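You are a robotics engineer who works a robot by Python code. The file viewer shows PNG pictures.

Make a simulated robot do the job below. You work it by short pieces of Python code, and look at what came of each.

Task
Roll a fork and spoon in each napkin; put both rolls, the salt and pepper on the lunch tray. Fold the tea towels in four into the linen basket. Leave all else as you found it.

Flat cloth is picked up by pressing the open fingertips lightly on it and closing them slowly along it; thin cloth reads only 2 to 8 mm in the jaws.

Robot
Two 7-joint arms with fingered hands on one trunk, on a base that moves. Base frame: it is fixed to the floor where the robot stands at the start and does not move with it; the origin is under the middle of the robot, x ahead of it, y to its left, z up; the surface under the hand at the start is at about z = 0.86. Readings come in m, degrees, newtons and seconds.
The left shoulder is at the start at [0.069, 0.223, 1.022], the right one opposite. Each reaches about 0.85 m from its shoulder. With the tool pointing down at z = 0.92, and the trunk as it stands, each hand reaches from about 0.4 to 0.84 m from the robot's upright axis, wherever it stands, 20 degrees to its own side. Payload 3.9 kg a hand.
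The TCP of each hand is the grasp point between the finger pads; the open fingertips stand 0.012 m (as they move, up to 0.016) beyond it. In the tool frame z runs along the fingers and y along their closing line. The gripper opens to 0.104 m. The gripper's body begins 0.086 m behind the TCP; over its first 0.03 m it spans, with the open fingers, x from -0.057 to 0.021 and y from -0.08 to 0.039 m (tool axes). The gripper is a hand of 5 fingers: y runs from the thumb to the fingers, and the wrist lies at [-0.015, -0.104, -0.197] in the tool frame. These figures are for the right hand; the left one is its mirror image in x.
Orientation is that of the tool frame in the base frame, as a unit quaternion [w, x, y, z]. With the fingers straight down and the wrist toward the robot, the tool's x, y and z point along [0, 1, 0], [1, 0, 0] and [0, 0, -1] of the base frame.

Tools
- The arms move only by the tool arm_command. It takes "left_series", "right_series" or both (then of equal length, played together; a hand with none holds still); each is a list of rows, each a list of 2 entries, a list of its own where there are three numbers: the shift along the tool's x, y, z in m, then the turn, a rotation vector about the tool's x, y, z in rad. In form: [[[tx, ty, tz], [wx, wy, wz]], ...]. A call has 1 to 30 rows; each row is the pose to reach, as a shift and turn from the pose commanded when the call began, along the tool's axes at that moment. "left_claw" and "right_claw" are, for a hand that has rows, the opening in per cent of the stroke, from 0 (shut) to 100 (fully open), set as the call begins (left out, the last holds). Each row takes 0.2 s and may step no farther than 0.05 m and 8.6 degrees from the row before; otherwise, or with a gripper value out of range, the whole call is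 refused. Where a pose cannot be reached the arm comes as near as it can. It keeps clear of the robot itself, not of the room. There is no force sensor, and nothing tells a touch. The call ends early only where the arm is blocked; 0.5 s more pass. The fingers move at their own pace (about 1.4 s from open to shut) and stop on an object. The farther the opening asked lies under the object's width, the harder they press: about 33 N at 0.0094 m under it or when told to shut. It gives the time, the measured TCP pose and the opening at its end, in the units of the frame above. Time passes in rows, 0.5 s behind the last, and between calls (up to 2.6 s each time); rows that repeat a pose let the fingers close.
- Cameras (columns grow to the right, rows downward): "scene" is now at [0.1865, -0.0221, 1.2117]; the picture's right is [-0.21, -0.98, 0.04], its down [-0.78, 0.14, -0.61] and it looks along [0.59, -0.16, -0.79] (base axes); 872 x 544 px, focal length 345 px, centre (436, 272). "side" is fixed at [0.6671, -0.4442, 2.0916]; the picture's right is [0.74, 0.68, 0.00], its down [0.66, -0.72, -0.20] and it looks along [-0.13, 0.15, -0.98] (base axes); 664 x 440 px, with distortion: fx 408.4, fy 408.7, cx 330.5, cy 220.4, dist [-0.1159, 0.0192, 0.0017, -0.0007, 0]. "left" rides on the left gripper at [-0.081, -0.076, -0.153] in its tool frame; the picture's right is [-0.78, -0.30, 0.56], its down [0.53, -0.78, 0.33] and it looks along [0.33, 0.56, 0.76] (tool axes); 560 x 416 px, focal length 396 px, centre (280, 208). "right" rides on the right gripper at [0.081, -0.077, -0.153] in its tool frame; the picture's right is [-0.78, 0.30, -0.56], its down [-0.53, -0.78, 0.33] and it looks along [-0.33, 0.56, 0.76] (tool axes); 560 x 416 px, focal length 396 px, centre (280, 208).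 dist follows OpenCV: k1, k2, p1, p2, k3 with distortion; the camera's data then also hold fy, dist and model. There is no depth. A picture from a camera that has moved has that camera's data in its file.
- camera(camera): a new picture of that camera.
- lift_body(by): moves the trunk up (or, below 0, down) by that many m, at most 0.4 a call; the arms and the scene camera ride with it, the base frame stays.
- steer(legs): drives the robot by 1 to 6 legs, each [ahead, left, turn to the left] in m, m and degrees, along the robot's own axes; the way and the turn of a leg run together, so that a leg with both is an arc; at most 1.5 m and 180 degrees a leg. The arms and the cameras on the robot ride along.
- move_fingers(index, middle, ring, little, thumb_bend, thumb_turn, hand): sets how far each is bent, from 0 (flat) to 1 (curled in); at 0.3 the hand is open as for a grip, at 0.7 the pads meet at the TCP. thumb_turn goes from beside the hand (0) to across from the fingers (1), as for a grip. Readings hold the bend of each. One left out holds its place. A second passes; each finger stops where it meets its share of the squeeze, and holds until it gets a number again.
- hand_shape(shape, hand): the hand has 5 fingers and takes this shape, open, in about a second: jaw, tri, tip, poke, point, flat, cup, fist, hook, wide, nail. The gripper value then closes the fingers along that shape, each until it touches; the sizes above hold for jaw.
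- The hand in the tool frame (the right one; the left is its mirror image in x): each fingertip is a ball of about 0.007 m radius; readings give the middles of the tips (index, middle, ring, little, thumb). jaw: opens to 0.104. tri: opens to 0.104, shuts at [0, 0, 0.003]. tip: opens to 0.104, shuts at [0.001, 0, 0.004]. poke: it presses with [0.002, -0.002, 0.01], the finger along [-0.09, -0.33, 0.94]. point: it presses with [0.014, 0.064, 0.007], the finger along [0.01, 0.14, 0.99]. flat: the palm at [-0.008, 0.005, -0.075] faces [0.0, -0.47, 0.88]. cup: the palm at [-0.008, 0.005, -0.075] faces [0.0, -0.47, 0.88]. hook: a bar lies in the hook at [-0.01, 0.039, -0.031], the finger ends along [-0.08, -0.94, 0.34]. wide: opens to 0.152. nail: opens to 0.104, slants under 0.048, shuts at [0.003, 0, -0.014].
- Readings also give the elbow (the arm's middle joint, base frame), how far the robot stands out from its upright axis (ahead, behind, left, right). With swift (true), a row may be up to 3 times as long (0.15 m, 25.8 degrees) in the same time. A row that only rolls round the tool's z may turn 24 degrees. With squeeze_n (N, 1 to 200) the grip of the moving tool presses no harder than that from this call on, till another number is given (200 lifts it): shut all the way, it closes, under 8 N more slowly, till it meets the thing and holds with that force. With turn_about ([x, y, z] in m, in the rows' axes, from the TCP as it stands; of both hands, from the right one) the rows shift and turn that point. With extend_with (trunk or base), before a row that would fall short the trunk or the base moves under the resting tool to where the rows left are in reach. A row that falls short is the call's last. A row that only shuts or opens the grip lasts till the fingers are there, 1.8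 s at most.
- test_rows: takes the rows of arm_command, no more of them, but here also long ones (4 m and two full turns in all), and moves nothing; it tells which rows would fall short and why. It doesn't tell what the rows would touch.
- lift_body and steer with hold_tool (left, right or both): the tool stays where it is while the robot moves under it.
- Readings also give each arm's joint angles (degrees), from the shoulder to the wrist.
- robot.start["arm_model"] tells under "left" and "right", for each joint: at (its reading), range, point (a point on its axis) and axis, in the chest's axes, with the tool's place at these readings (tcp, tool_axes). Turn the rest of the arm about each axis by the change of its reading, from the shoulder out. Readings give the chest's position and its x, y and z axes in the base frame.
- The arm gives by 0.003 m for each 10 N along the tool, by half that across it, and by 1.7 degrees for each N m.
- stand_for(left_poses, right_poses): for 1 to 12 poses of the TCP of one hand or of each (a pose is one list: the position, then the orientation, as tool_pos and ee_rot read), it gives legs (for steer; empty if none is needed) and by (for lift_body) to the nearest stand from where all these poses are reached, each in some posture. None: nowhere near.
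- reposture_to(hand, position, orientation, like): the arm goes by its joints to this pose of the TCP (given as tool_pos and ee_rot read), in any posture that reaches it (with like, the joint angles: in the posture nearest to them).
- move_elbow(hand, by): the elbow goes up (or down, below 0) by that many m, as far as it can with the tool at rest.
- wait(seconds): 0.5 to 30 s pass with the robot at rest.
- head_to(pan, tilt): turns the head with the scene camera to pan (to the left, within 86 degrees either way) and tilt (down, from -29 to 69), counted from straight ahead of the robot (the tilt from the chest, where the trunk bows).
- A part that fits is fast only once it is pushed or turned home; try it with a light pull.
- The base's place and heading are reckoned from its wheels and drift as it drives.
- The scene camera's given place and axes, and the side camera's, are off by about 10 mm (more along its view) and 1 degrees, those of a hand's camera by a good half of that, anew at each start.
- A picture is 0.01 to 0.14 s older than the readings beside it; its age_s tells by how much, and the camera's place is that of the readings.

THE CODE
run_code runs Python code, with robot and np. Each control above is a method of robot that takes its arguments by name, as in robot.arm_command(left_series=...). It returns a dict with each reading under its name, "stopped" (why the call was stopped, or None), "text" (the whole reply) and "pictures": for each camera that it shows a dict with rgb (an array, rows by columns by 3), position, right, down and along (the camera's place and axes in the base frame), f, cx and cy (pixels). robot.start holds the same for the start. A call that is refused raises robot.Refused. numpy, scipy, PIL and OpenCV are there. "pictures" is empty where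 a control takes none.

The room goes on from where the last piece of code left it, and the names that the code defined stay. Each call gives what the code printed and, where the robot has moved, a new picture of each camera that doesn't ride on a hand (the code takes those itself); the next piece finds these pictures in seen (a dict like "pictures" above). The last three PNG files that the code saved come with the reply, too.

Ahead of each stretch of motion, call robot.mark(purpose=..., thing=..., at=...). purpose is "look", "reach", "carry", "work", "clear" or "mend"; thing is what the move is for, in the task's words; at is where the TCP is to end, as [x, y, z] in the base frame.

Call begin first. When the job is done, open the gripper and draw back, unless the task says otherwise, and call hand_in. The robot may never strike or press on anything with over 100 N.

Request:
begin()

```text
The code runs in /workdir/runs/start0.
time: 0.0
left_tool_pos: [0.5825, 0.162, 1.0735]
left_ee_rot: [0.0, 0.707, 0.707, 0.001]
left_width: 0.1036
left_shape: jaw
left_bend: [0.3, 0.3, 0.3, 0.3, 0.3, 0.97]
left_fingertips: [[-0.0053, 0.0582, 0.0031], [0.0116, 0.0595, 0.004], [0.0282, 0.0604, -0.0011], [0.0433, 0.0572, -0.0191], [0.0004, -0.0589, 0.0025]]
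left_joint angles: [105.8, 27.3, -46.7, 88.7, 57.6, -112.3, 43.4]
left_elbow: [0.3657, 0.3621, 1.0554]
right_tool_pos: [0.4722, -0.3416, 1.0326]
right_ee_rot: [-0.001, 0.708, 0.707, 0.001]
right_width: 0.1038
right_shape: jaw
right_bend: [0.3, 0.3, 0.3, 0.3, 0.3, 0.97]
right_fingertips: [[0.0057, 0.0581, 0.0028], [-0.0108, 0.0592, 0.0045], [-0.0282, 0.0591, -0.0001], [-0.0424, 0.0565, -0.019], [0.0003, -0.0582, 0.0021]]
right_joint angles: [6.1, 119.3, 27.4, 112.0, 103.9, -65.1, 36.2]
right_elbow: [0.1043, -0.5049, 1.1894]
trunk travel left (down, up): [-0.15, 0.241]
robot x, y, heading: [-0.0006, 0.0017, 0.2]
stands out: [0.658, 0.432, 0.44, 0.585]
chest position: [0.0319, -0.0013, 1.0287]
chest axes: [[0.9782, 0.0002, -0.2076], [0.0, 1.0, 0.0009], [0.2076, -0.0009, 0.9782]]
head pan, tilt: [-12.6, 40.8]
at 0 s; pictures: scene, side
```

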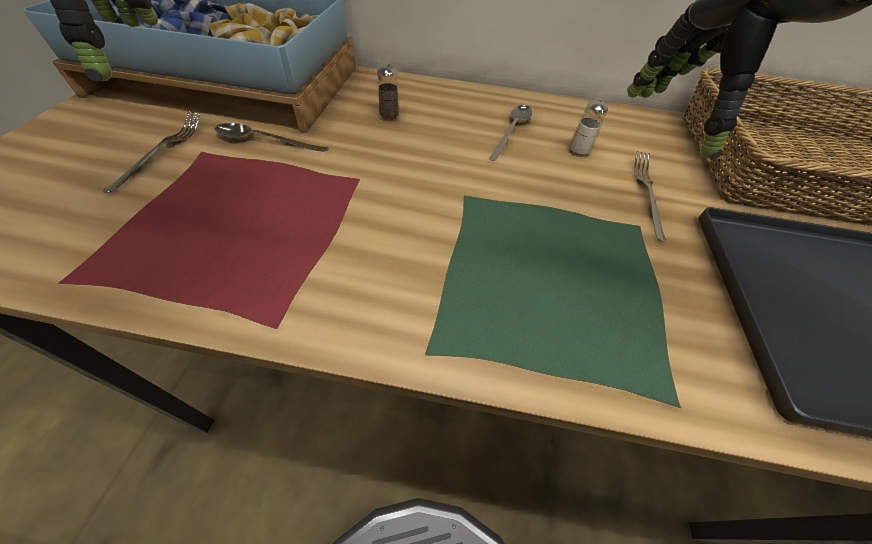

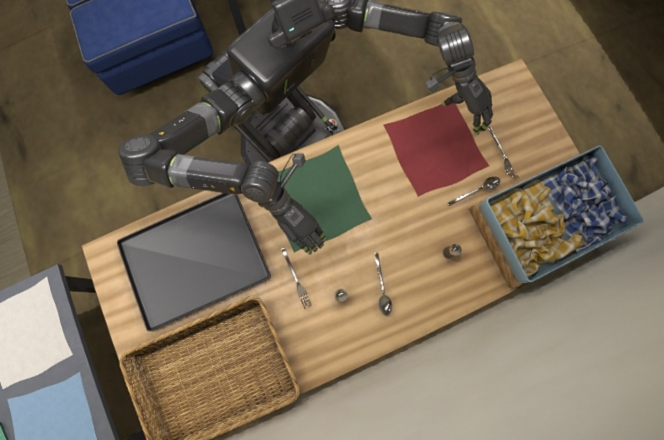

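```python
import cv2, json
from PIL import Image
S=robot.start
print(S.keys())
for k,v in S.items():
    if k not in('pictures',): print(k, v)
for k,p in S['pictures'].items():
    print(k,{a:(b if a!='rgb' else b.shape) for a,b in p.items()})
def save(img,name,box=None,sc=1):
    if box is not None: img=img[box[1]:box[3],box[0]:box[2]]
    if sc!=1: img=cv2.resize(img,None,fx=sc,fy=sc,interpolation=cv2.INTER_CUBIC)
    Image.fromarray(img).save(name)
save(S['pictures']['side']['rgb'],'a.png',sc=2.5)
save(S['pictures']['scene']['rgb'],'b.png',sc=2)
```

```text
dict_keys(['stopped', 'text', 'time', 'left_tool_pos', 'left_ee_rot', 'left_width', 'left_shape', 'left_bend', 'left_fingertips', 'left_joint angles', 'left_elbow', 'right_tool_pos', 'right_ee_rot', 'right_width', 'right_shape', 'right_bend', 'right_fingertips', 'right_joint angles', 'right_elbow', 'trunk travel left (down, up)', 'robot x, y, heading', 'stands out', 'chest position', 'chest axes', 'head pan, tilt', 'pictures', 'arm_model'])
stopped None
text time: 0.0
left_tool_pos: [0.5825, 0.162, 1.0735]
left_ee_rot: [0.0, 0.707, 0.707, 0.001]
left_width: 0.1036
left_shape: jaw
left_bend: [0.3, 0.3, 0.3, 0.3, 0.3, 0.97]
left_fingertips: [[-0.0053, 0.0582, 0.0031], [0.0116, 0.0595, 0.004], [0.0282, 0.0604, -0.0011], [0.0433, 0.0572, -0.0191], [0.0004, -0.0589, 0.0025]]
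left_joint angles: [105.8, 27.3, -46.7, 88.7, 57.6, -112.3, 43.4]
left_elbow: [0.3657, 0.3621, 1.0554]
right_tool_pos: [0.4722, -0.3416, 1.0326]
right_ee_rot: [-0.001, 0.708, 0.707, 0.001]
right_width: 0.1038
right_shape: jaw
right_bend: [0.3, 0.3, 0.3, 0.3, 0.3, 0.97]
right_fingertips: [[0.0057, 0.0581, 0.0028], [-0.0108, 0.0592, 0.0045], [-0.0282, 0.0591, -0.0001], [-0.0424, 0.0565, -0.019], [0.0003, -0.0582, 0.0021]]
right_joint angles: [6.1, 119.3, 27.4, 112.0, 103.9, -65.1, 36.2]
right_elbow: [0.1043, -0.5049, 1.1894]
trunk travel left (down, up): [-0.15, 0.241]
robot x, y, heading: [-0.0006, 0.0017, 0.2]
stands out: [0.658, 0.432, 0.44, 0.585]
chest position: [0.0319, -0.0013, 1.0287]
chest axes: [[0.9782, 0.0002, -0.2076], [0.0, 1.0, 0.0009], [0.2076, -0.0009, 0.9782]]
head pan, tilt: [-12.6, 40.8]
time 0.0
left_tool_pos [0.5825, 0.162, 1.0735]
left_ee_rot [0.0, 0.707, 0.707, 0.001]
left_width 0.1036
left_shape jaw
left_bend [0.3, 0.3, 0.3, 0.3, 0.3, 0.97]
left_fingertips [[-0.0053, 0.0582, 0.0031], [0.0116, 0.0595, 0.004], [0.0282, 0.0604, -0.0011], [0.0433, 0.0572, -0.0191], [0.0004, -0.0589, 0.0025]]
left_joint angles [105.8, 27.3, -46.7, 88.7, 57.6, -112.3, 43.4]
left_elbow [0.3657, 0.3621, 1.0554]
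right_tool_pos [0.4722, -0.3416, 1.0326]
right_ee_rot [-0.001, 0.708, 0.707, 0.001]
right_width 0.1038
right_shape jaw
right_bend [0.3, 0.3, 0.3, 0.3, 0.3, 0.97]
right_fingertips [[0.0057, 0.0581, 0.0028], [-0.0108, 0.0592, 0.0045], [-0.0282, 0.0591, -0.0001], [-0.0424, 0.0565, -0.019], [0.0003, -0.0582, 0.0021]]
right_joint angles [6.1, 119.3, 27.4, 112.0, 103.9, -65.1, 36.2]
right_elbow [0.1043, -0.5049, 1.1894]
trunk travel left (down, up) [-0.15, 0.241]
robot x, y, heading [-0.0006, 0.0017, 0.2]
stands out [0.658, 0.432, 0.44, 0.585]
chest position [0.0319, -0.0013, 1.0287]
chest axes [[0.9782, 0.0002, -0.2076], [0.0, 1.0, 0.0009], [0.2076, -0.0009, 0.9782]]
head pan, tilt [-12.6, 40.8]
arm_model {'left': {'at': [105.76, 27.34, -46.69, 88.68, 57.64, -112.33, 43.41], 'range': [[-66.0, 170.0], [-23.0, 147.0], [-147.0, 147.0], [2.0, 144.0], [-164.0, 164.0], [-115.0, 115.0], [-172.0, 172.0]], 'point': [[0.038, 0.1545, 0.0002], [0.038, 0.224, 0.0001], [0.1219, 0.2691, 0.024], [0.3206, 0.3616, 0.0946], [0.3525, 0.3096, 0.1724], [0.384, 0.1791, 0.3281], [0.4256, 0.179, 0.292]], 'axis': [[-0.0002, -1.0, 0.0009], [-0.2734, 0.0009, 0.9619], [-0.8545, -0.4594, -0.2425], [0.5019, -0.6099, -0.6132], [-0.1535, 0.635, -0.7571], [-0.4504, -0.727, -0.5183], [-0.7552, 0.0006, 0.6555]], 'slides': [False, False, False, False, False, False, False], 'tcp': [0.5273, 0.1639, 0.157], 'tool_axes': [[0.0, 1.0, -0.0009], [0.978, 0.0002, 0.2087], [0.2087, -0.0009, -0.978]]}, 'right': {'at': [6.07, 119.35, 27.44, 111.95, 103.94, -65.09, 36.18], 'range': [[-66.0, 170.0], [-23.0, 147.0], [-147.0, 147.0], [2.0, 144.0], [-164.0, 164.0], [-115.0, 115.0], [-172.0, 172.0]], 'point': [[0.0379, -0.1526, 0.0005], [0.0379, -0.2221, 0.0005], [0.0327, -0.3077, 0.0485], [0.0373, -0.503, 0.1703], [0.1198, -0.4656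, 0.2098], [0.2839, -0.3555, 0.2666], [0.3255, -0.3555, 0.2306]], 'axis': [[-0.0002, -1.0, 0.0009], [-0.9942, 0.0001, -0.1077], [-0.0529, -0.8712, 0.4881], [-0.5414, 0.4357, 0.7191], [0.798, 0.5355, 0.2764], [0.3873, -0.8071, 0.4456], [0.7549, 0.0001, -0.6559]], 'slides': [False, False, False, False, False, False, False], 'tcp': [0.4271, -0.3405, 0.0955], 'tool_axes': [[-0.0001, 1.0, 0.0001], [0.9781, 0.0001, 0.2081], [0.2081, 0.0001, -0.9781]]}}
scene {'position': array([ 0.1865, -0.0221,  1.2117]), 'right': array([-0.2132, -0.976 ,  0.0443]), 'down': array([-0.7809,  0.1429, -0.608 ]), 'along': array([ 0.5871, -0.1642, -0.7927]), 'f': 345.3, 'cx': 436.0, 'cy': 272.0, 'age_s': 0.086, 'rgb': (544, 872, 3)}
right {'position': array([ 0.3949, -0.2634,  1.1853]), 'right': array([ 0.2966, -0.7775,  0.5546]), 'down': array([-0.7778, -0.5336, -0.3322]), 'along': array([ 0.5541, -0.3328, -0.763 ]), 'f': 396.3, 'cx': 280.0, 'cy': 208.0, 'age_s': 0.087, 'rgb': (416, 560, 3)}
left {'position': array([0.5063, 0.0796, 1.2248]), 'right': array([-0.2967, -0.7752, -0.5576]), 'down': array([-0.7771,  0.5354, -0.3307]), 'along': array([ 0.5549,  0.3352, -0.7614]), 'f': 396.3, 'cx': 280.0, 'cy': 208.0, 'age_s': 0.075, 'rgb': (416, 560, 3)}
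side {'position': array([ 0.6671, -0.4442,  2.0916]), 'right': array([0.7376, 0.6753, 0.    ]), 'down': array([ 0.662 , -0.7231, -0.1974]), 'along': array([-0.1333,  0.1456, -0.9803]), 'f': 408.4, 'cx': 330.5, 'cy': 220.4, 'fy': 408.7, 'dist': array([-0.1159,  0.0192,  0.0017, -0.0007,  0.    ]), 'model': 'radial', 'age_s': 0.097, 'rgb': (440, 664, 3)}
at 0 s; pictures: a.png, b.png
```

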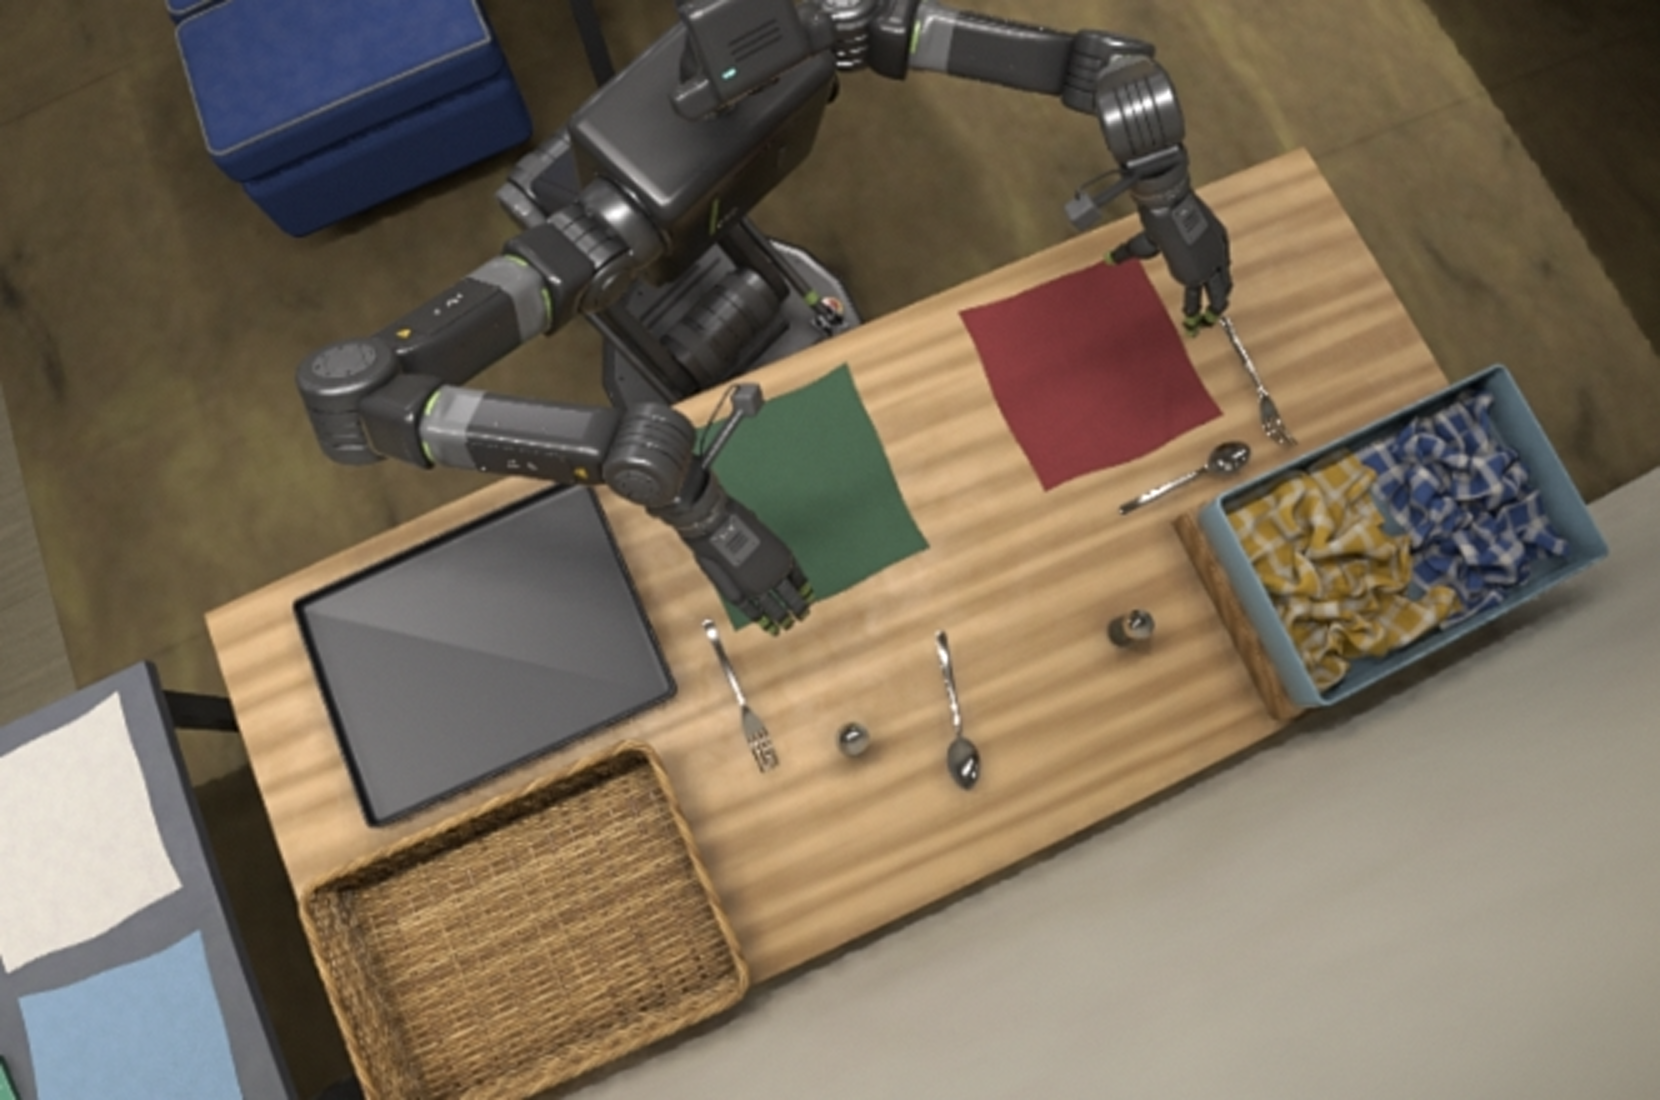

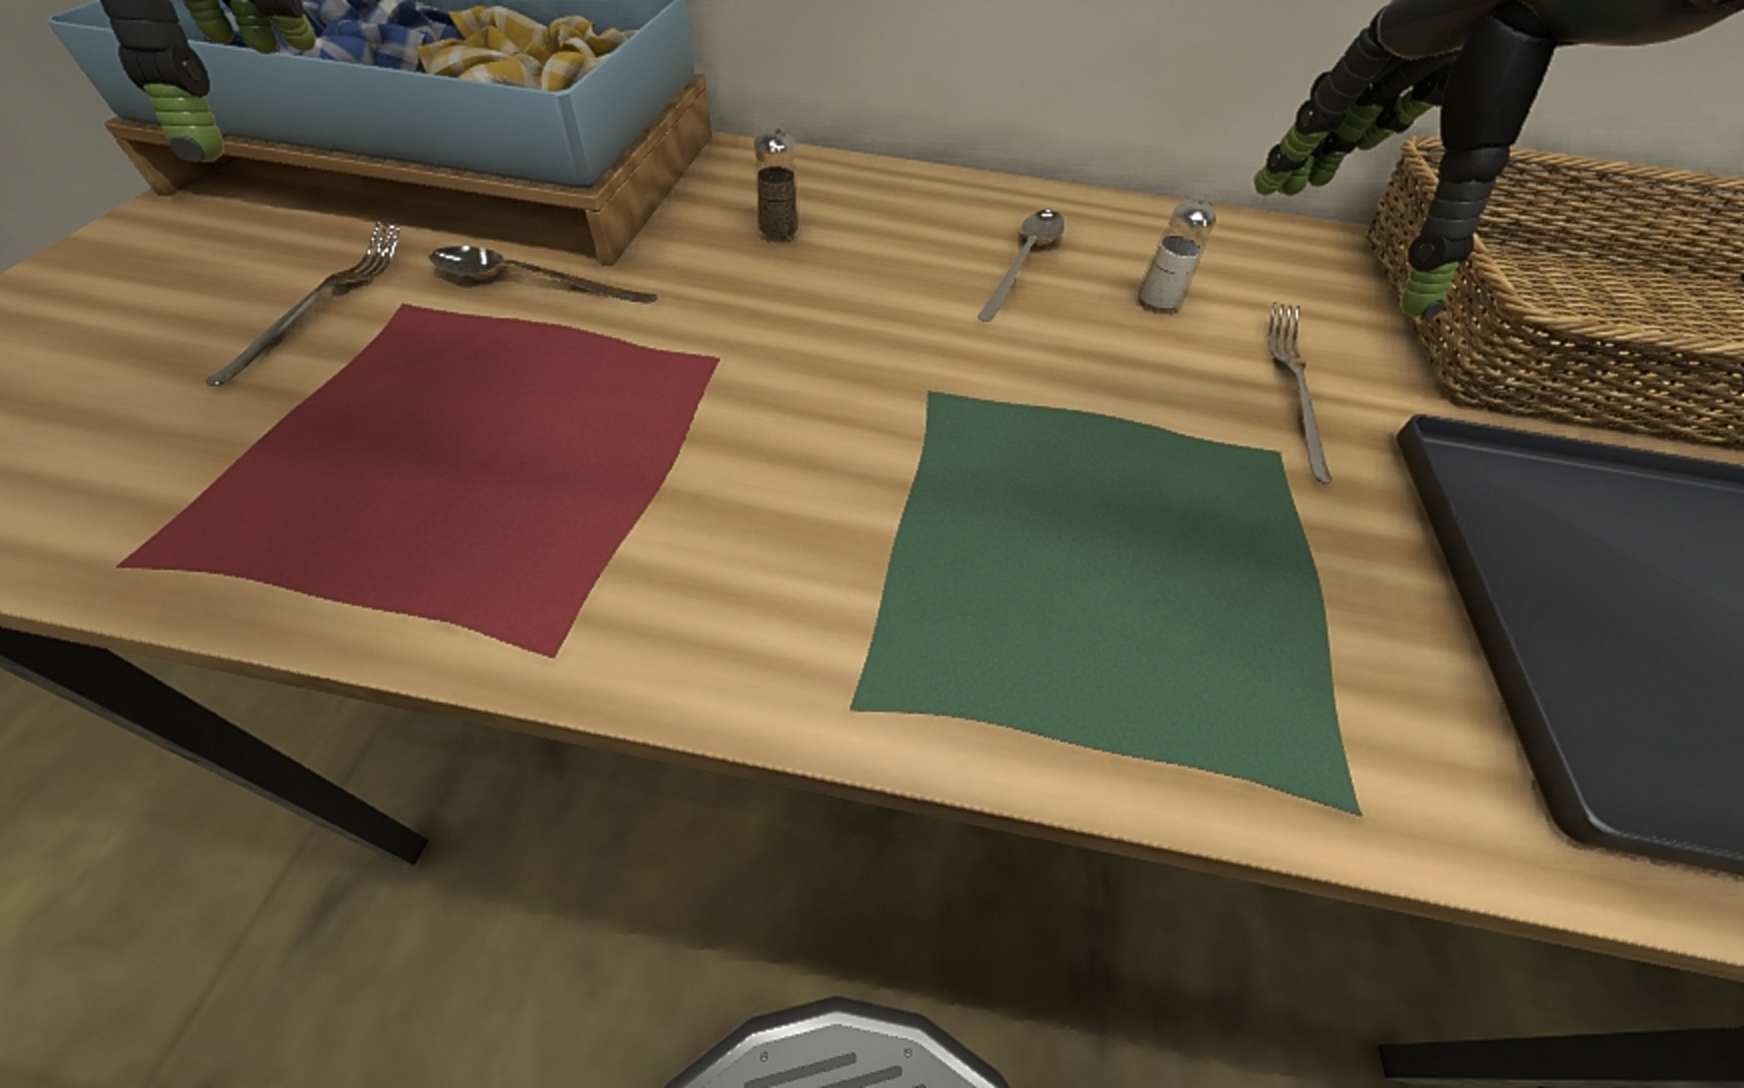

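```python
from scipy.spatial.transform import Rotation as Rot, Slerp
def proj(p,P):
    P=np.asarray(P,float); d=P-p['position']
    x=d@p['right']; y=d@p['down']; z=d@p['along']
    x=x/z; y=y/z
    if 'dist' in p:
        k1,k2,p1,p2,k3=p['dist']; r2=x*x+y*y; k=1+k1*r2+k2*r2*r2+k3*r2**3
        x,y=x*k+2*p1*x*y+p2*(r2+2*x*x), y*k+p1*(r2+2*y*y)+2*p2*x*y
    return np.stack([p['cx']+p['f']*x, p['cy']+p.get('fy',p['f'])*y],-1)
def ray(p,u,v):
    if 'dist' in p:
        K=np.array([[p['f'],0,p['cx']],[0,p['fy'],p['cy']],[0,0,1]])
        x,y=cv2.undistortPoints(np.array([[[u,v]]],float),K,np.array(p['dist'],float))[0,0]
    else: x,y=(u-p['cx'])/p['f'],(v-p['cy'])/p['f']
    d=x*p['right']+y*p['down']+p['along']; return d/np.linalg.norm(d)
def hit(p,u,v,z):
    d=ray(p,u,v); return p['position']+d*(z-p['position'][2])/d[2]
def tri(obs):
    A=np.zeros((3,3));b=np.zeros(3)
    for p,u,v in obs:
        d=ray(p,u,v);M=np.eye(3)-np.outer(d,d);A+=M;b+=M@p['position']
    X=np.linalg.solve(A,b)
    return X,[np.round(proj(p,X)-[u,v],1) for p,u,v in obs]
def top(p,z,xr,yr,res=0.001,grid=0.05,name=None):
    xs=np.arange(xr[1],xr[0],-res); ys=np.arange(yr[1],yr[0],-res)
    X,Y=np.meshgrid(xs,ys,indexing='ij'); P=np.stack([X,Y,np.full_like(X,z)],-1)
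    uv=proj(p,P).astype(np.float32)
    bad=((P-p['position'])@p['along'])<0.01; uv[bad]=-10
    im=cv2.remap(p['rgb'],uv[...,0],uv[...,1],cv2.INTER_CUBIC)
    if grid:
        ov=im.copy()
        for x in np.arange(np.ceil(xr[0]/grid)*grid,xr[1],grid):
            r=int(round((xr[1]-x)/res)); cv2.line(ov,(0,r),(im.shape[1],r),(255,255,255),1)
        for y in np.arange(np.ceil(yr[0]/grid)*grid,yr[1],grid):
            c=int(round((yr[1]-y)/res)); cv2.line(ov,(c,0),(c,im.shape[0]),(255,255,255),1)
        im=cv2.addWeighted(ov,0.3,im,0.7,0)
        for x in np.arange(np.ceil(xr[0]/grid)*grid,xr[1],grid):
            r=int(round((xr[1]-x)/res)); cv2.putText(im,'%.2f'%x,(2,r-2),0,0.4,(255,255,0),1)
        for y in np.arange(np.ceil(yr[0]/grid)*grid,yr[1],grid):
            c=int(round((yr[1]-y)/res)); cv2.putText(im,'%.2f'%y,(c+2,12),0,0.35,(255,255,0),1)
    if name: Image.fromarray(im).save(name)
    return im
P0=S['pictures']
top(P0['side'],0.86,(0.1,1.05),(-1.2,0.7),res=0.0011,name='a.png')
top(P0['scene'],0.86,(0.1,1.05),(-1.2,0.7),res=0.0011,name='b.png')
save(np.hstack([P0['left']['rgb'],P0['right']['rgb']]),'c.png',sc=1.5)
```

```text
at 0 s; pictures: a.png, b.png, c.png
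```

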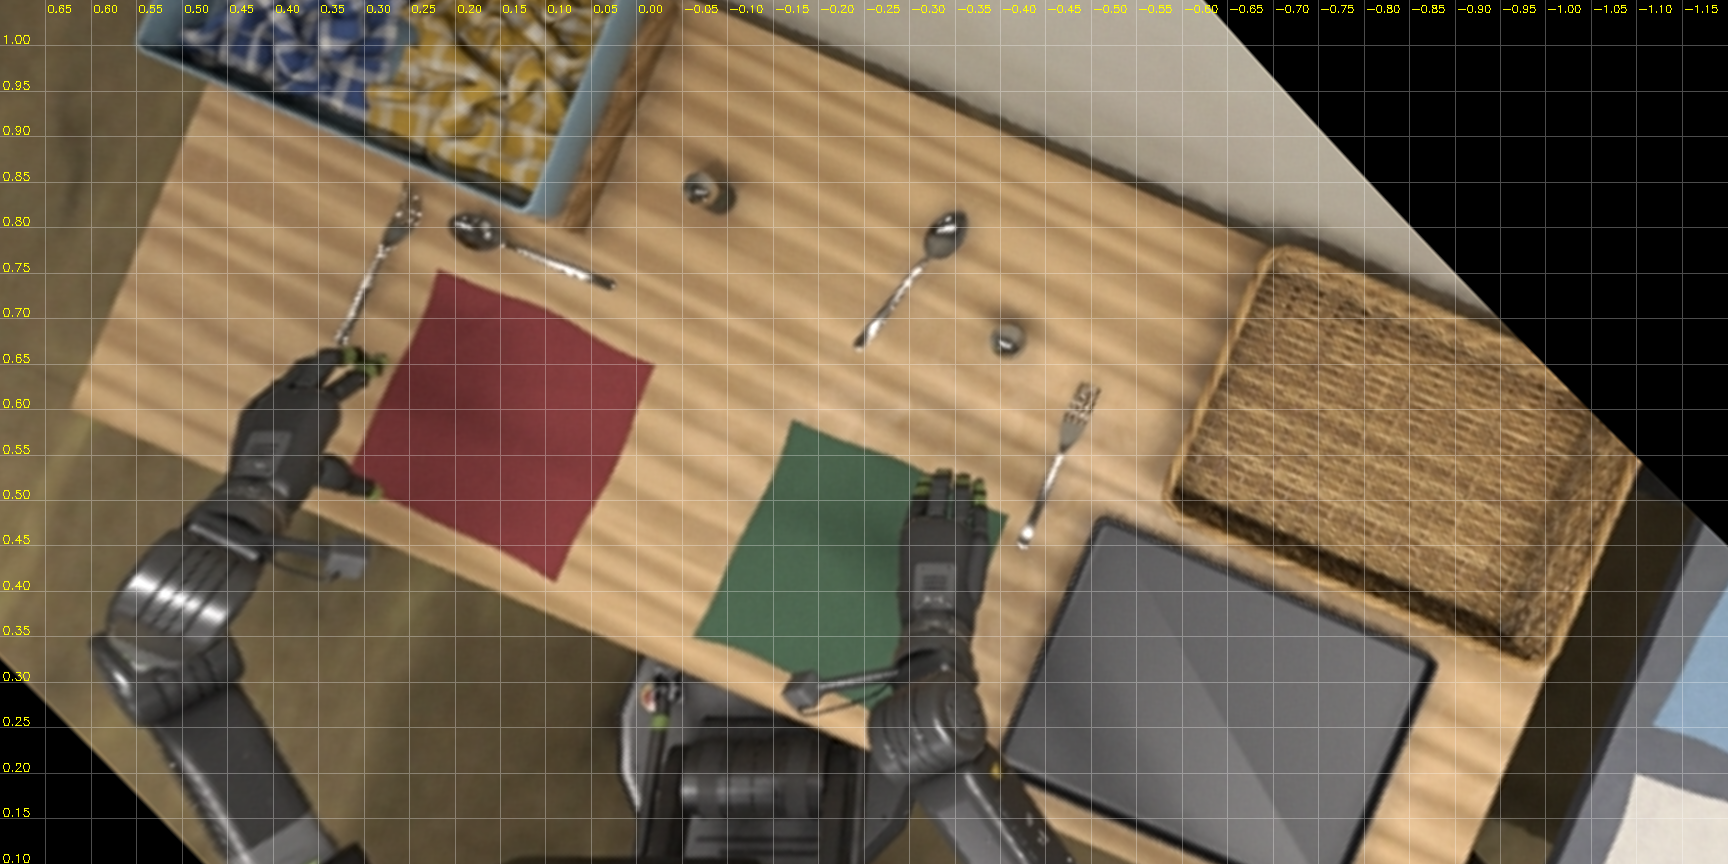

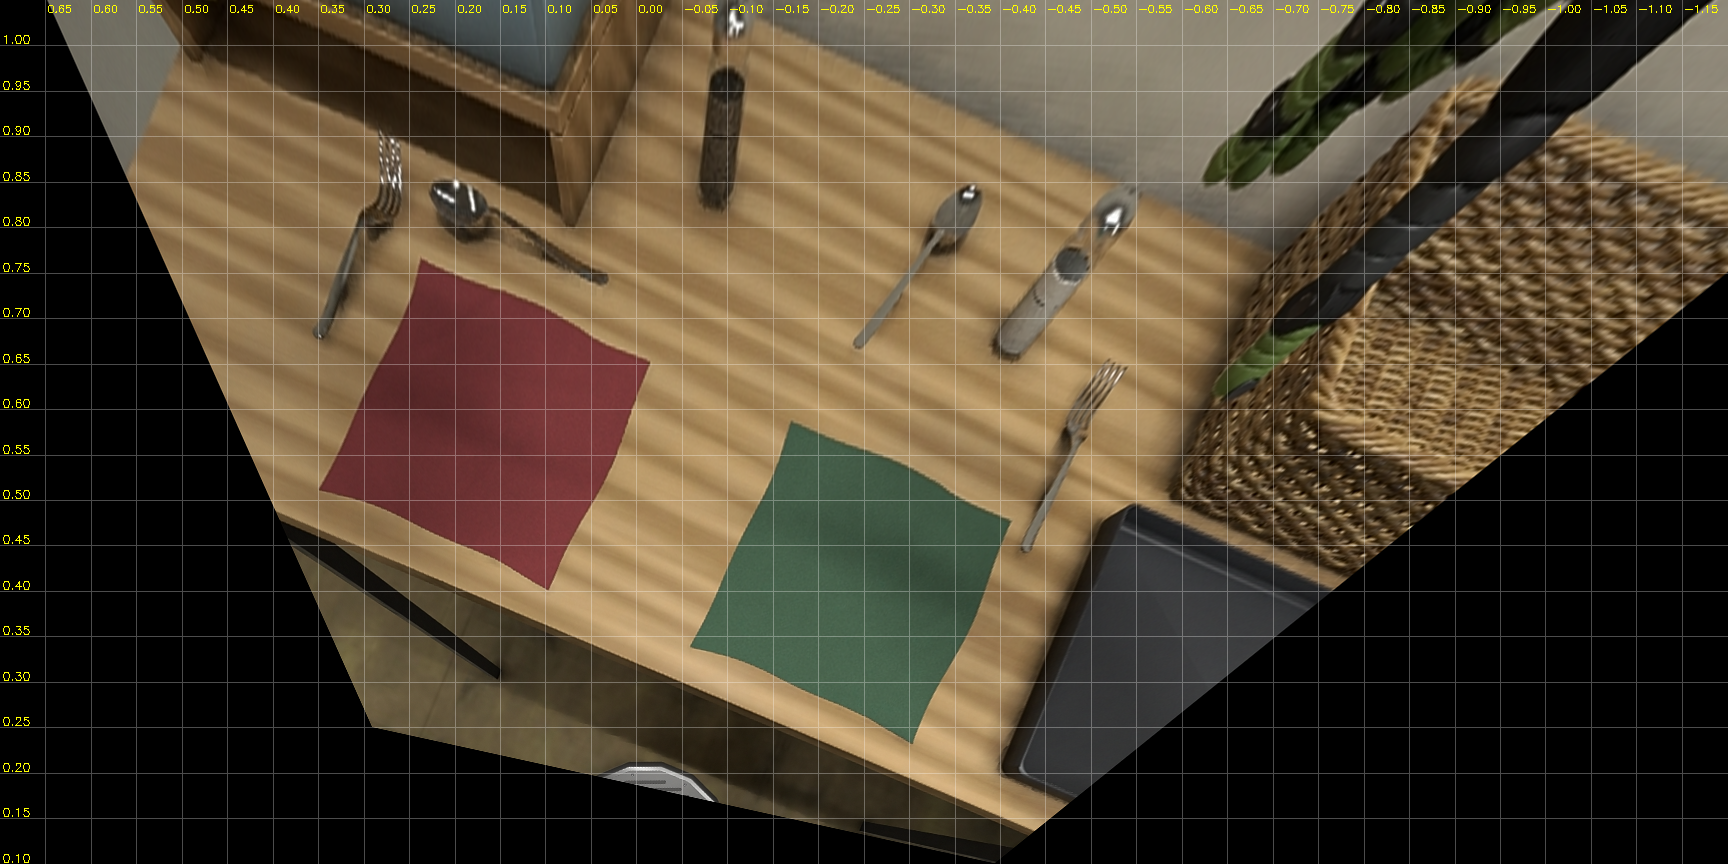

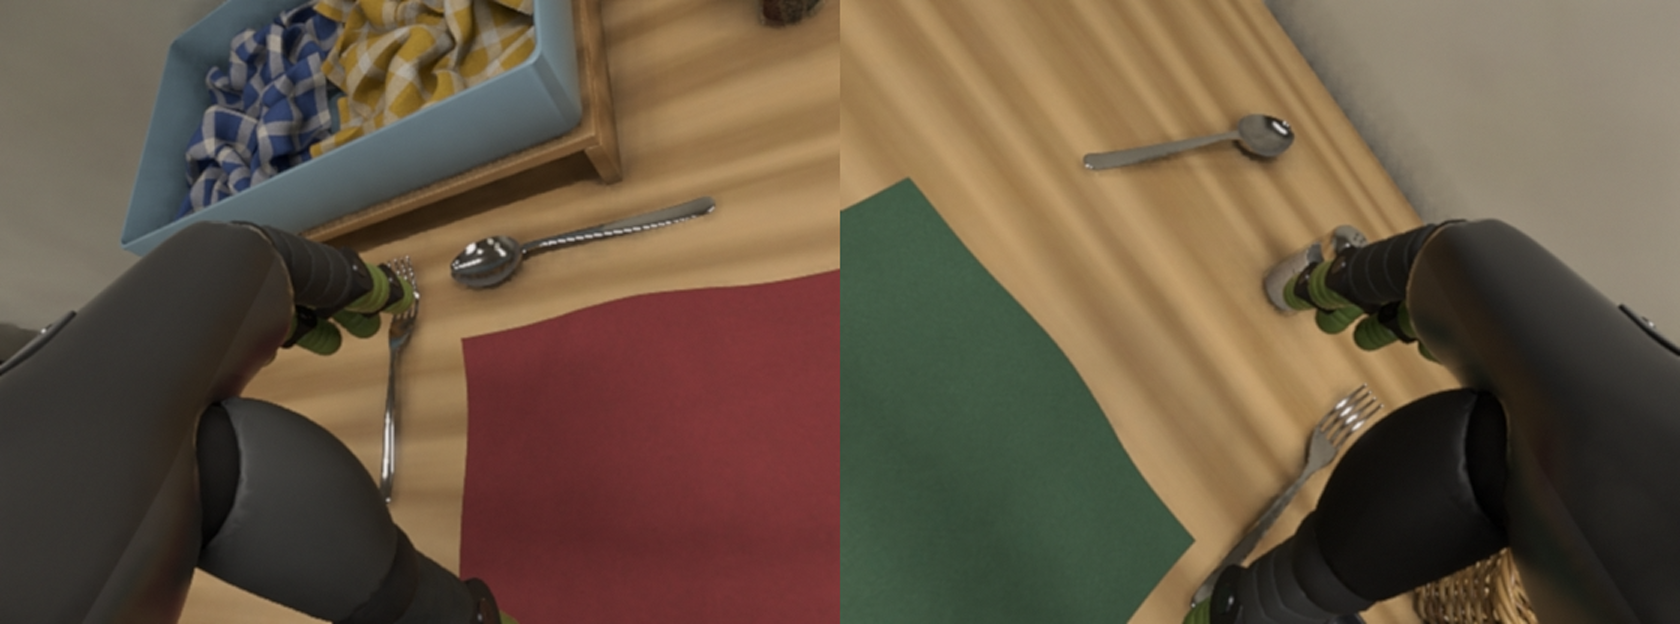

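```python
robot.mark(purpose="look",thing="cloths on the side table",at=S['right_tool_pos'])
r=robot.head_to(pan=-80,tilt=22)
print(r['text'])
p=r['pictures'].get('scene') or robot.camera(camera='scene')['pictures']['scene']
PR=p
save(p['rgb'],'a.png',sc=2)
```

```text
time: 1.8
left_tool_pos: [0.5829, 0.1621, 1.0735]
left_ee_rot: [-0.001, 0.707, 0.707, 0.0]
left_width: 0.1036
left_shape: jaw
left_bend: [0.3, 0.3, 0.3, 0.3, 0.3, 0.97]
left_fingertips: [[-0.0053, 0.0582, 0.0031], [0.0116, 0.0595, 0.004], [0.0282, 0.0604, -0.0011], [0.0433, 0.0572, -0.0191], [0.0004, -0.0589, 0.0025]]
left_joint angles: [105.8, 27.3, -46.7, 88.5, 57.6, -112.3, 43.3]
left_elbow: [0.3638, 0.3596, 1.0535]
right_tool_pos: [0.4719, -0.3416, 1.0328]
right_ee_rot: [-0.001, 0.708, 0.707, 0.001]
right_width: 0.1038
right_shape: jaw
right_bend: [0.3, 0.3, 0.3, 0.3, 0.3, 0.97]
right_fingertips: [[0.0057, 0.0581, 0.0028], [-0.0108, 0.0592, 0.0045], [-0.0282, 0.0591, -0.0001], [-0.0424, 0.0565, -0.019], [0.0003, -0.0582, 0.0021]]
right_joint angles: [6.1, 119.3, 27.5, 111.9, 104.1, -65.2, 36.1]
right_elbow: [0.1047, -0.5043, 1.1887]
trunk travel left (down, up): [-0.15, 0.241]
robot x, y, heading: [-0.0006, 0.0017, 0.2]
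stands out: [0.659, 0.432, 0.439, 0.585]
chest position: [0.0318, -0.0013, 1.0287]
chest axes: [[0.9782, 0.0002, -0.2076], [0.0, 1.0, 0.001], [0.2076, -0.001, 0.9782]]
head pan, tilt: [-80.0, 21.9]
at 2 s; pictures: scene, side, a.png
```

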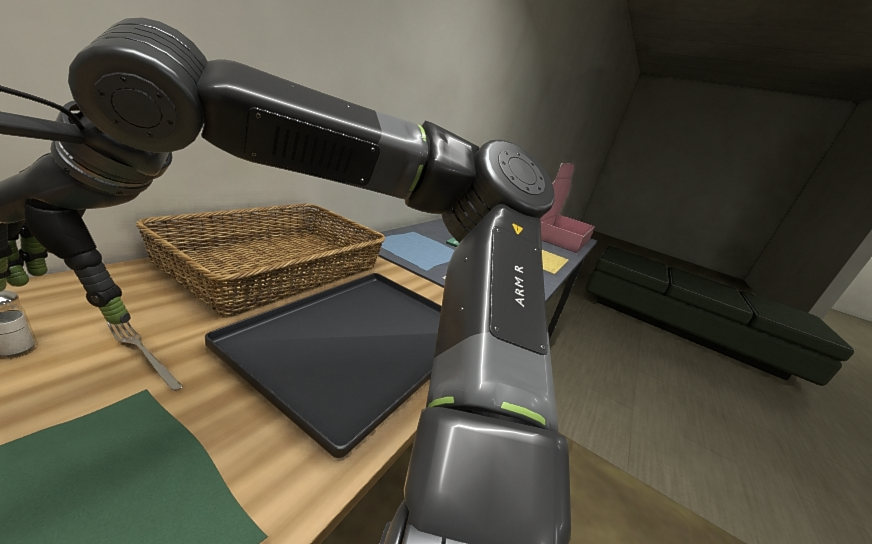

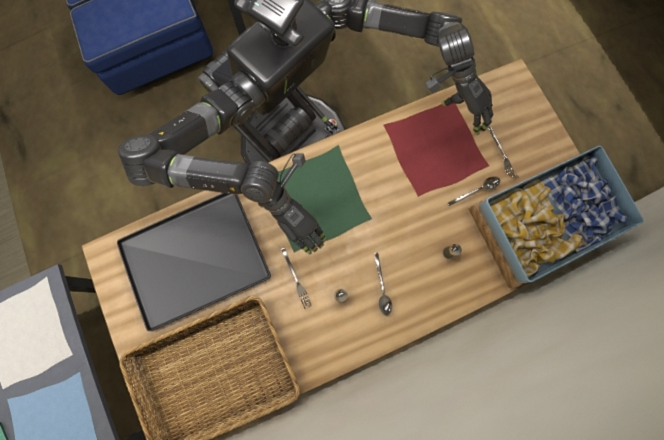

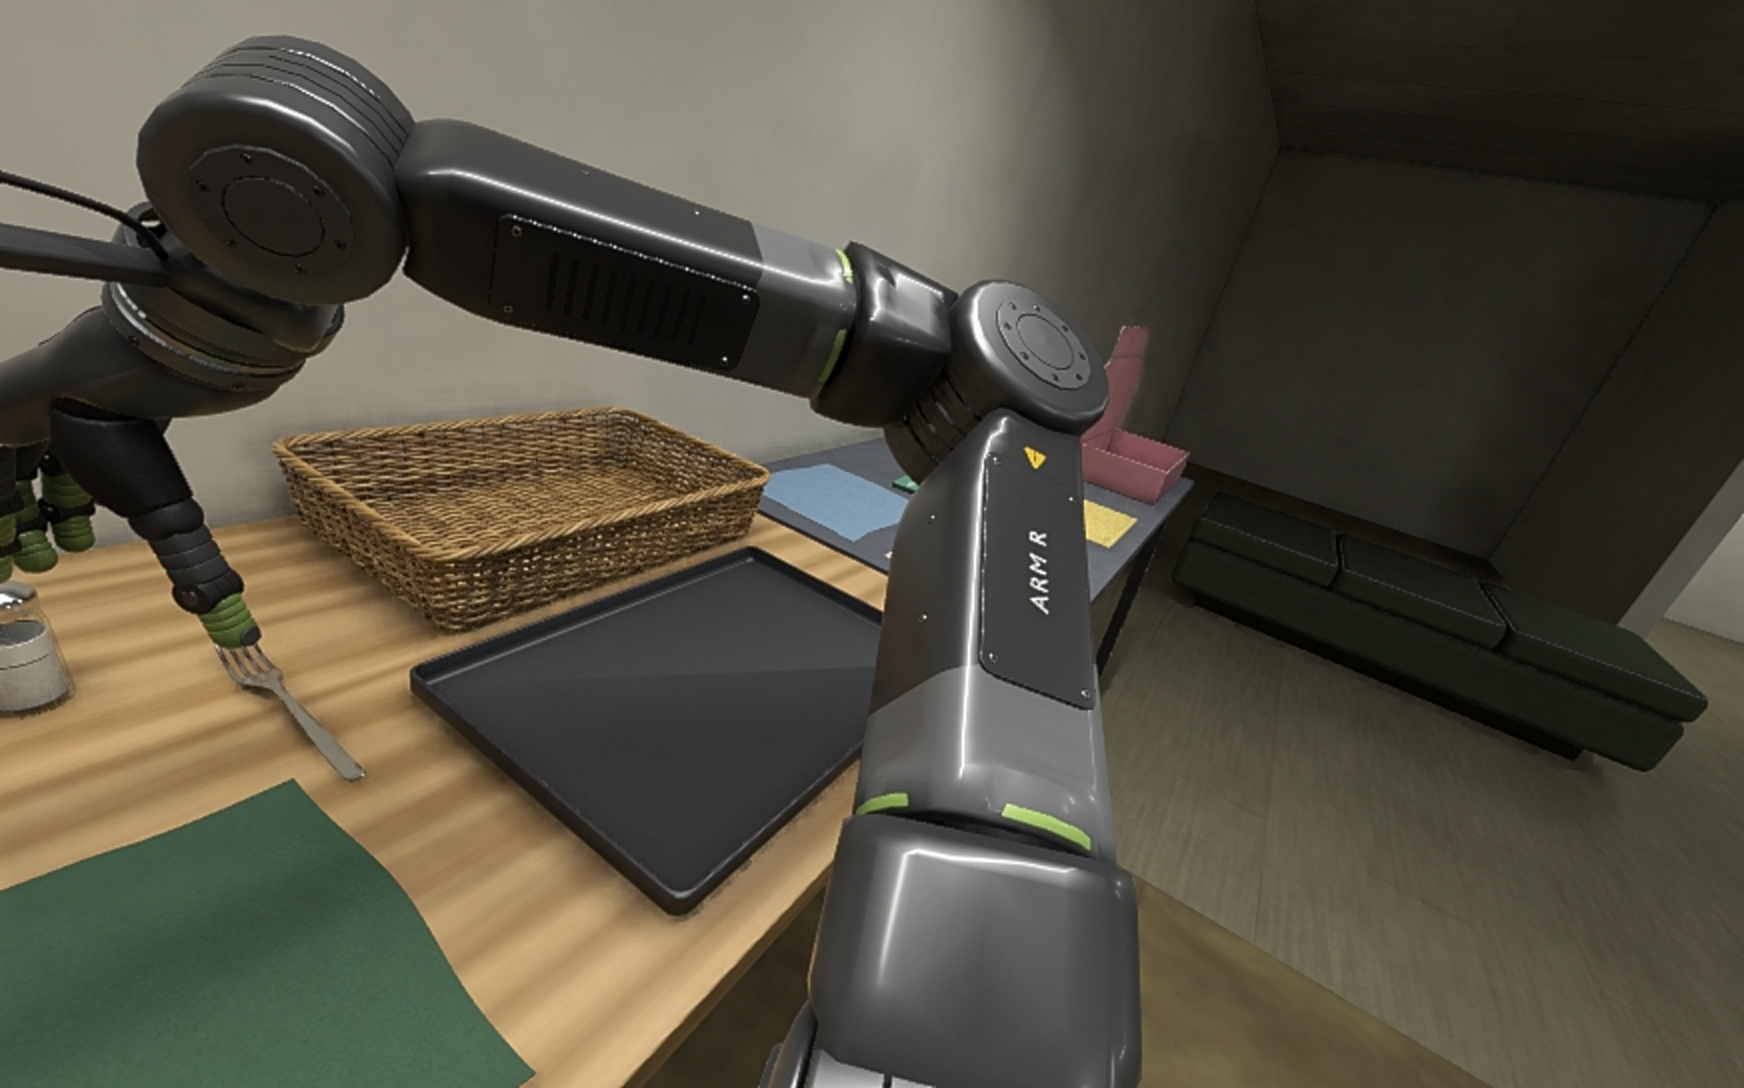

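```python
def crops(items,name,h=14,sc=10,cols=6):
    tiles=[]
    for p,u,v in items:
        u0,v0=int(round(u)),int(round(v))
        im=cv2.copyMakeBorder(p['rgb'],h,h,h,h,cv2.BORDER_CONSTANT)[v0:v0+2*h+1,u0:u0+2*h+1]
        im=cv2.resize(im,None,fx=sc,fy=sc,interpolation=cv2.INTER_CUBIC)
        c=(int((u-u0+h+.5)*sc),int((v-v0+h+.5)*sc))
        cv2.drawMarker(im,c,(0,255,255),cv2.MARKER_CROSS,12,1)
        cv2.putText(im,'%.1f,%.1f'%(u,v),(3,14),0,0.5,(255,255,255),1)
        tiles.append(im)
    while len(tiles)%cols: tiles.append(np.zeros_like(tiles[0]))
    Image.fromarray(np.vstack([np.hstack(tiles[i:i+cols]) for i in range(0,len(tiles),cols)])).save(name)
def cmask(p,col):
    a=cv2.GaussianBlur(p['rgb'],(0,0),0.6).astype(float)+1
    if col=='red': return np.log(a[...,0]/a[...,1])-0.45
    if col=='green': return np.log(a[...,1]/a[...,0])-0.0
def corner(p,col,u,v,R=14,r0=2.5):
    # two lines fitted to the cloth's outline near a corner
    a=p['rgb'].astype(float); u0,v0=int(u),int(v); s=6
    pad=R+3
    A=cv2.copyMakeBorder(a,pad,pad,pad,pad,cv2.BORDER_REPLICATE)[v0:v0+2*pad+1,u0:u0+2*pad+1]
    A=cv2.resize(A,None,fx=s,fy=s,interpolation=cv2.INTER_LINEAR)
    ch=A[...,1] if col=='red' else A[...,0]
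    lo,hi=np.percentile(ch,4),np.percentile(ch,55)
    m=(ch<(lo+hi)/2).astype(np.uint8)
    c=max(cv2.findContours(m,cv2.RETR_EXTERNAL,cv2.CHAIN_APPROX_NONE)[0],key=cv2.contourArea)[:,0].astype(float)
    c=(c+.5)/s-.5+[u0-pad,v0-pad]
    d=np.linalg.norm(c-[u,v],axis=1); q=c[(d>r0)&(d<R)]
    an=np.arctan2(q[:,1]-v,q[:,0]-u); m0=np.angle(np.exp(1j*an).mean()); sd=np.sin(an-m0)>0
    M=[];b=[]
    for g in (q[sd],q[~sd]):
        mu=g.mean(0); n=np.linalg.svd(g-mu)[2][1]; M.append(n); b.append(n@mu)
    return np.linalg.solve(M,b)
obs0={'R_nl':[('scene',59,283)],
'R_fl':[('scene',201,152),('side',489,165),('left',308,226)],
'R_fr':[('scene',360,179),('side',418,196)],
'R_nr':[('scene',277,328),('side',384,125)],
'G_nl':[('scene',425,354),('side',338.5,146)],
'G_fl':[('scene',464,196),('side',371.5,219),('right',46,118)],
'G_fr':[('scene',640,226),('side',293.5,251.5),('right',236,360),('PR',146,389)],
'G_nr':[('scene',680,407)]}
PP=dict(P0);PP['PR']=PR
items=[];OBS={}
for k,l in obs0.items():
    OBS[k]=[]
    for c,u,v in l:
        uv=corner(PP[c],'red' if k[0]=='R' else 'green',u,v,R=8 if c=='side' else 12,r0=2)
        OBS[k].append((c,*uv)); items.append((PP[c],*uv))
    if len(l)>1: print(k,tri([(PP[c],u,v) for c,u,v in OBS[k]]))
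crops(items,'a.png')
AM=S['arm_model']
def fk(h,q,full=False):
    m=AM[h]; R=np.eye(3); t=np.zeros(3); pts=[];axs=[]
    for i in range(7):
        a=np.array(m['axis'][i]);a=a/np.linalg.norm(a);p=np.array(m['point'][i])
        pts.append(R@p+t);axs.append(R@a)
        Ri=Rot.from_rotvec(a*np.radians(q[i]-m['at'][i])).as_matrix()
        t=t+R@(p-Ri@p);R=R@Ri
    T=np.array(m['tool_axes']).T
    P=R@np.array(m['tcp'])+t
    return (P,R@T,np.array(pts),np.array(axs)) if full else (P,R@T)
for h in('left','right'):
    print(h,[np.round(x,3) for x in fk(h,np.zeros(7),True)])
```

```text
R_fl (array([0.74527559, 0.22238987, 0.86120471]), [array([7.3, 5.5]), array([-1.1, -2.6]), array([-9., -8.])])
R_fr (array([ 0.64969833, -0.01686993,  0.86098026]), [array([1.5, 0.5]), array([ 0.6, -0.5])])
R_nr (array([0.40789713, 0.09890547, 0.8473545 ]), [array([2.6, 0.3]), array([ 0.6, -0.6])])
G_nl (array([ 0.34535373, -0.0579408 ,  0.84648451]), [array([-1.5, -0.6]), array([-0.5,  0.2])])
G_fl (array([ 0.58726124, -0.1733872 ,  0.85141743]), [array([1.9, 4. ]), array([-1.4,  0.6]), array([ -2.2, -13.1])])
G_fr (array([ 0.47832294, -0.40756352,  0.86296935]), [array([-1.5, -1.6]), array([-1. , -0.9]), array([ -5.3, -13. ]), array([10.9, -3.4])])
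left [array([ 0.004,  0.208, -0.85 ]), array([[ 0.   ,  0.8  , -0.6  ],
       [ 1.   , -0.001, -0.001],
       [-0.001, -0.6  , -0.8  ]]), array([[ 0.038,  0.154,  0.   ],
       [ 0.038,  0.224,  0.   ],
       [ 0.038,  0.224, -0.098],
       [ 0.059,  0.224, -0.327],
       [ 0.039,  0.224, -0.424],
       [ 0.039,  0.223, -0.63 ],
       [ 0.039,  0.223, -0.685]]), array([[-0.   , -1.   ,  0.001],
       [ 1.   , -0.   ,  0.002],
       [-0.002,  0.001,  1.   ],
       [-0.   , -1.   ,  0.001],
       [-0.002,  0.001,  1.   ],
       [-0.   , -1.   ,  0.001],
       [-0.002,  0.001,  1.   ]])]
right [array([ 0.004, -0.208, -0.85 ]), array([[ 0.   ,  0.8  , -0.6  ],
       [ 1.   , -0.001, -0.001],
       [-0.001, -0.6  , -0.8  ]]), array([[ 0.038, -0.153,  0.   ],
       [ 0.038, -0.222,  0.   ],
       [ 0.038, -0.222, -0.098],
       [ 0.058, -0.222, -0.327],
       [ 0.039, -0.223, -0.424],
       [ 0.039, -0.223, -0.63 ],
       [ 0.039, -0.223, -0.685]]), array([[-0.   , -1.   ,  0.001],
       [-1.   ,  0.   , -0.002],
       [ 0.002, -0.001, -1.   ],
       [-0.   , -1.   ,  0.001],
       [ 0.002, -0.001, -1.   ],
       [-0.   , -1.   ,  0.001],
       [ 0.002, -0.001, -1.   ]])]
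at 2 s; pictures: a.png
```

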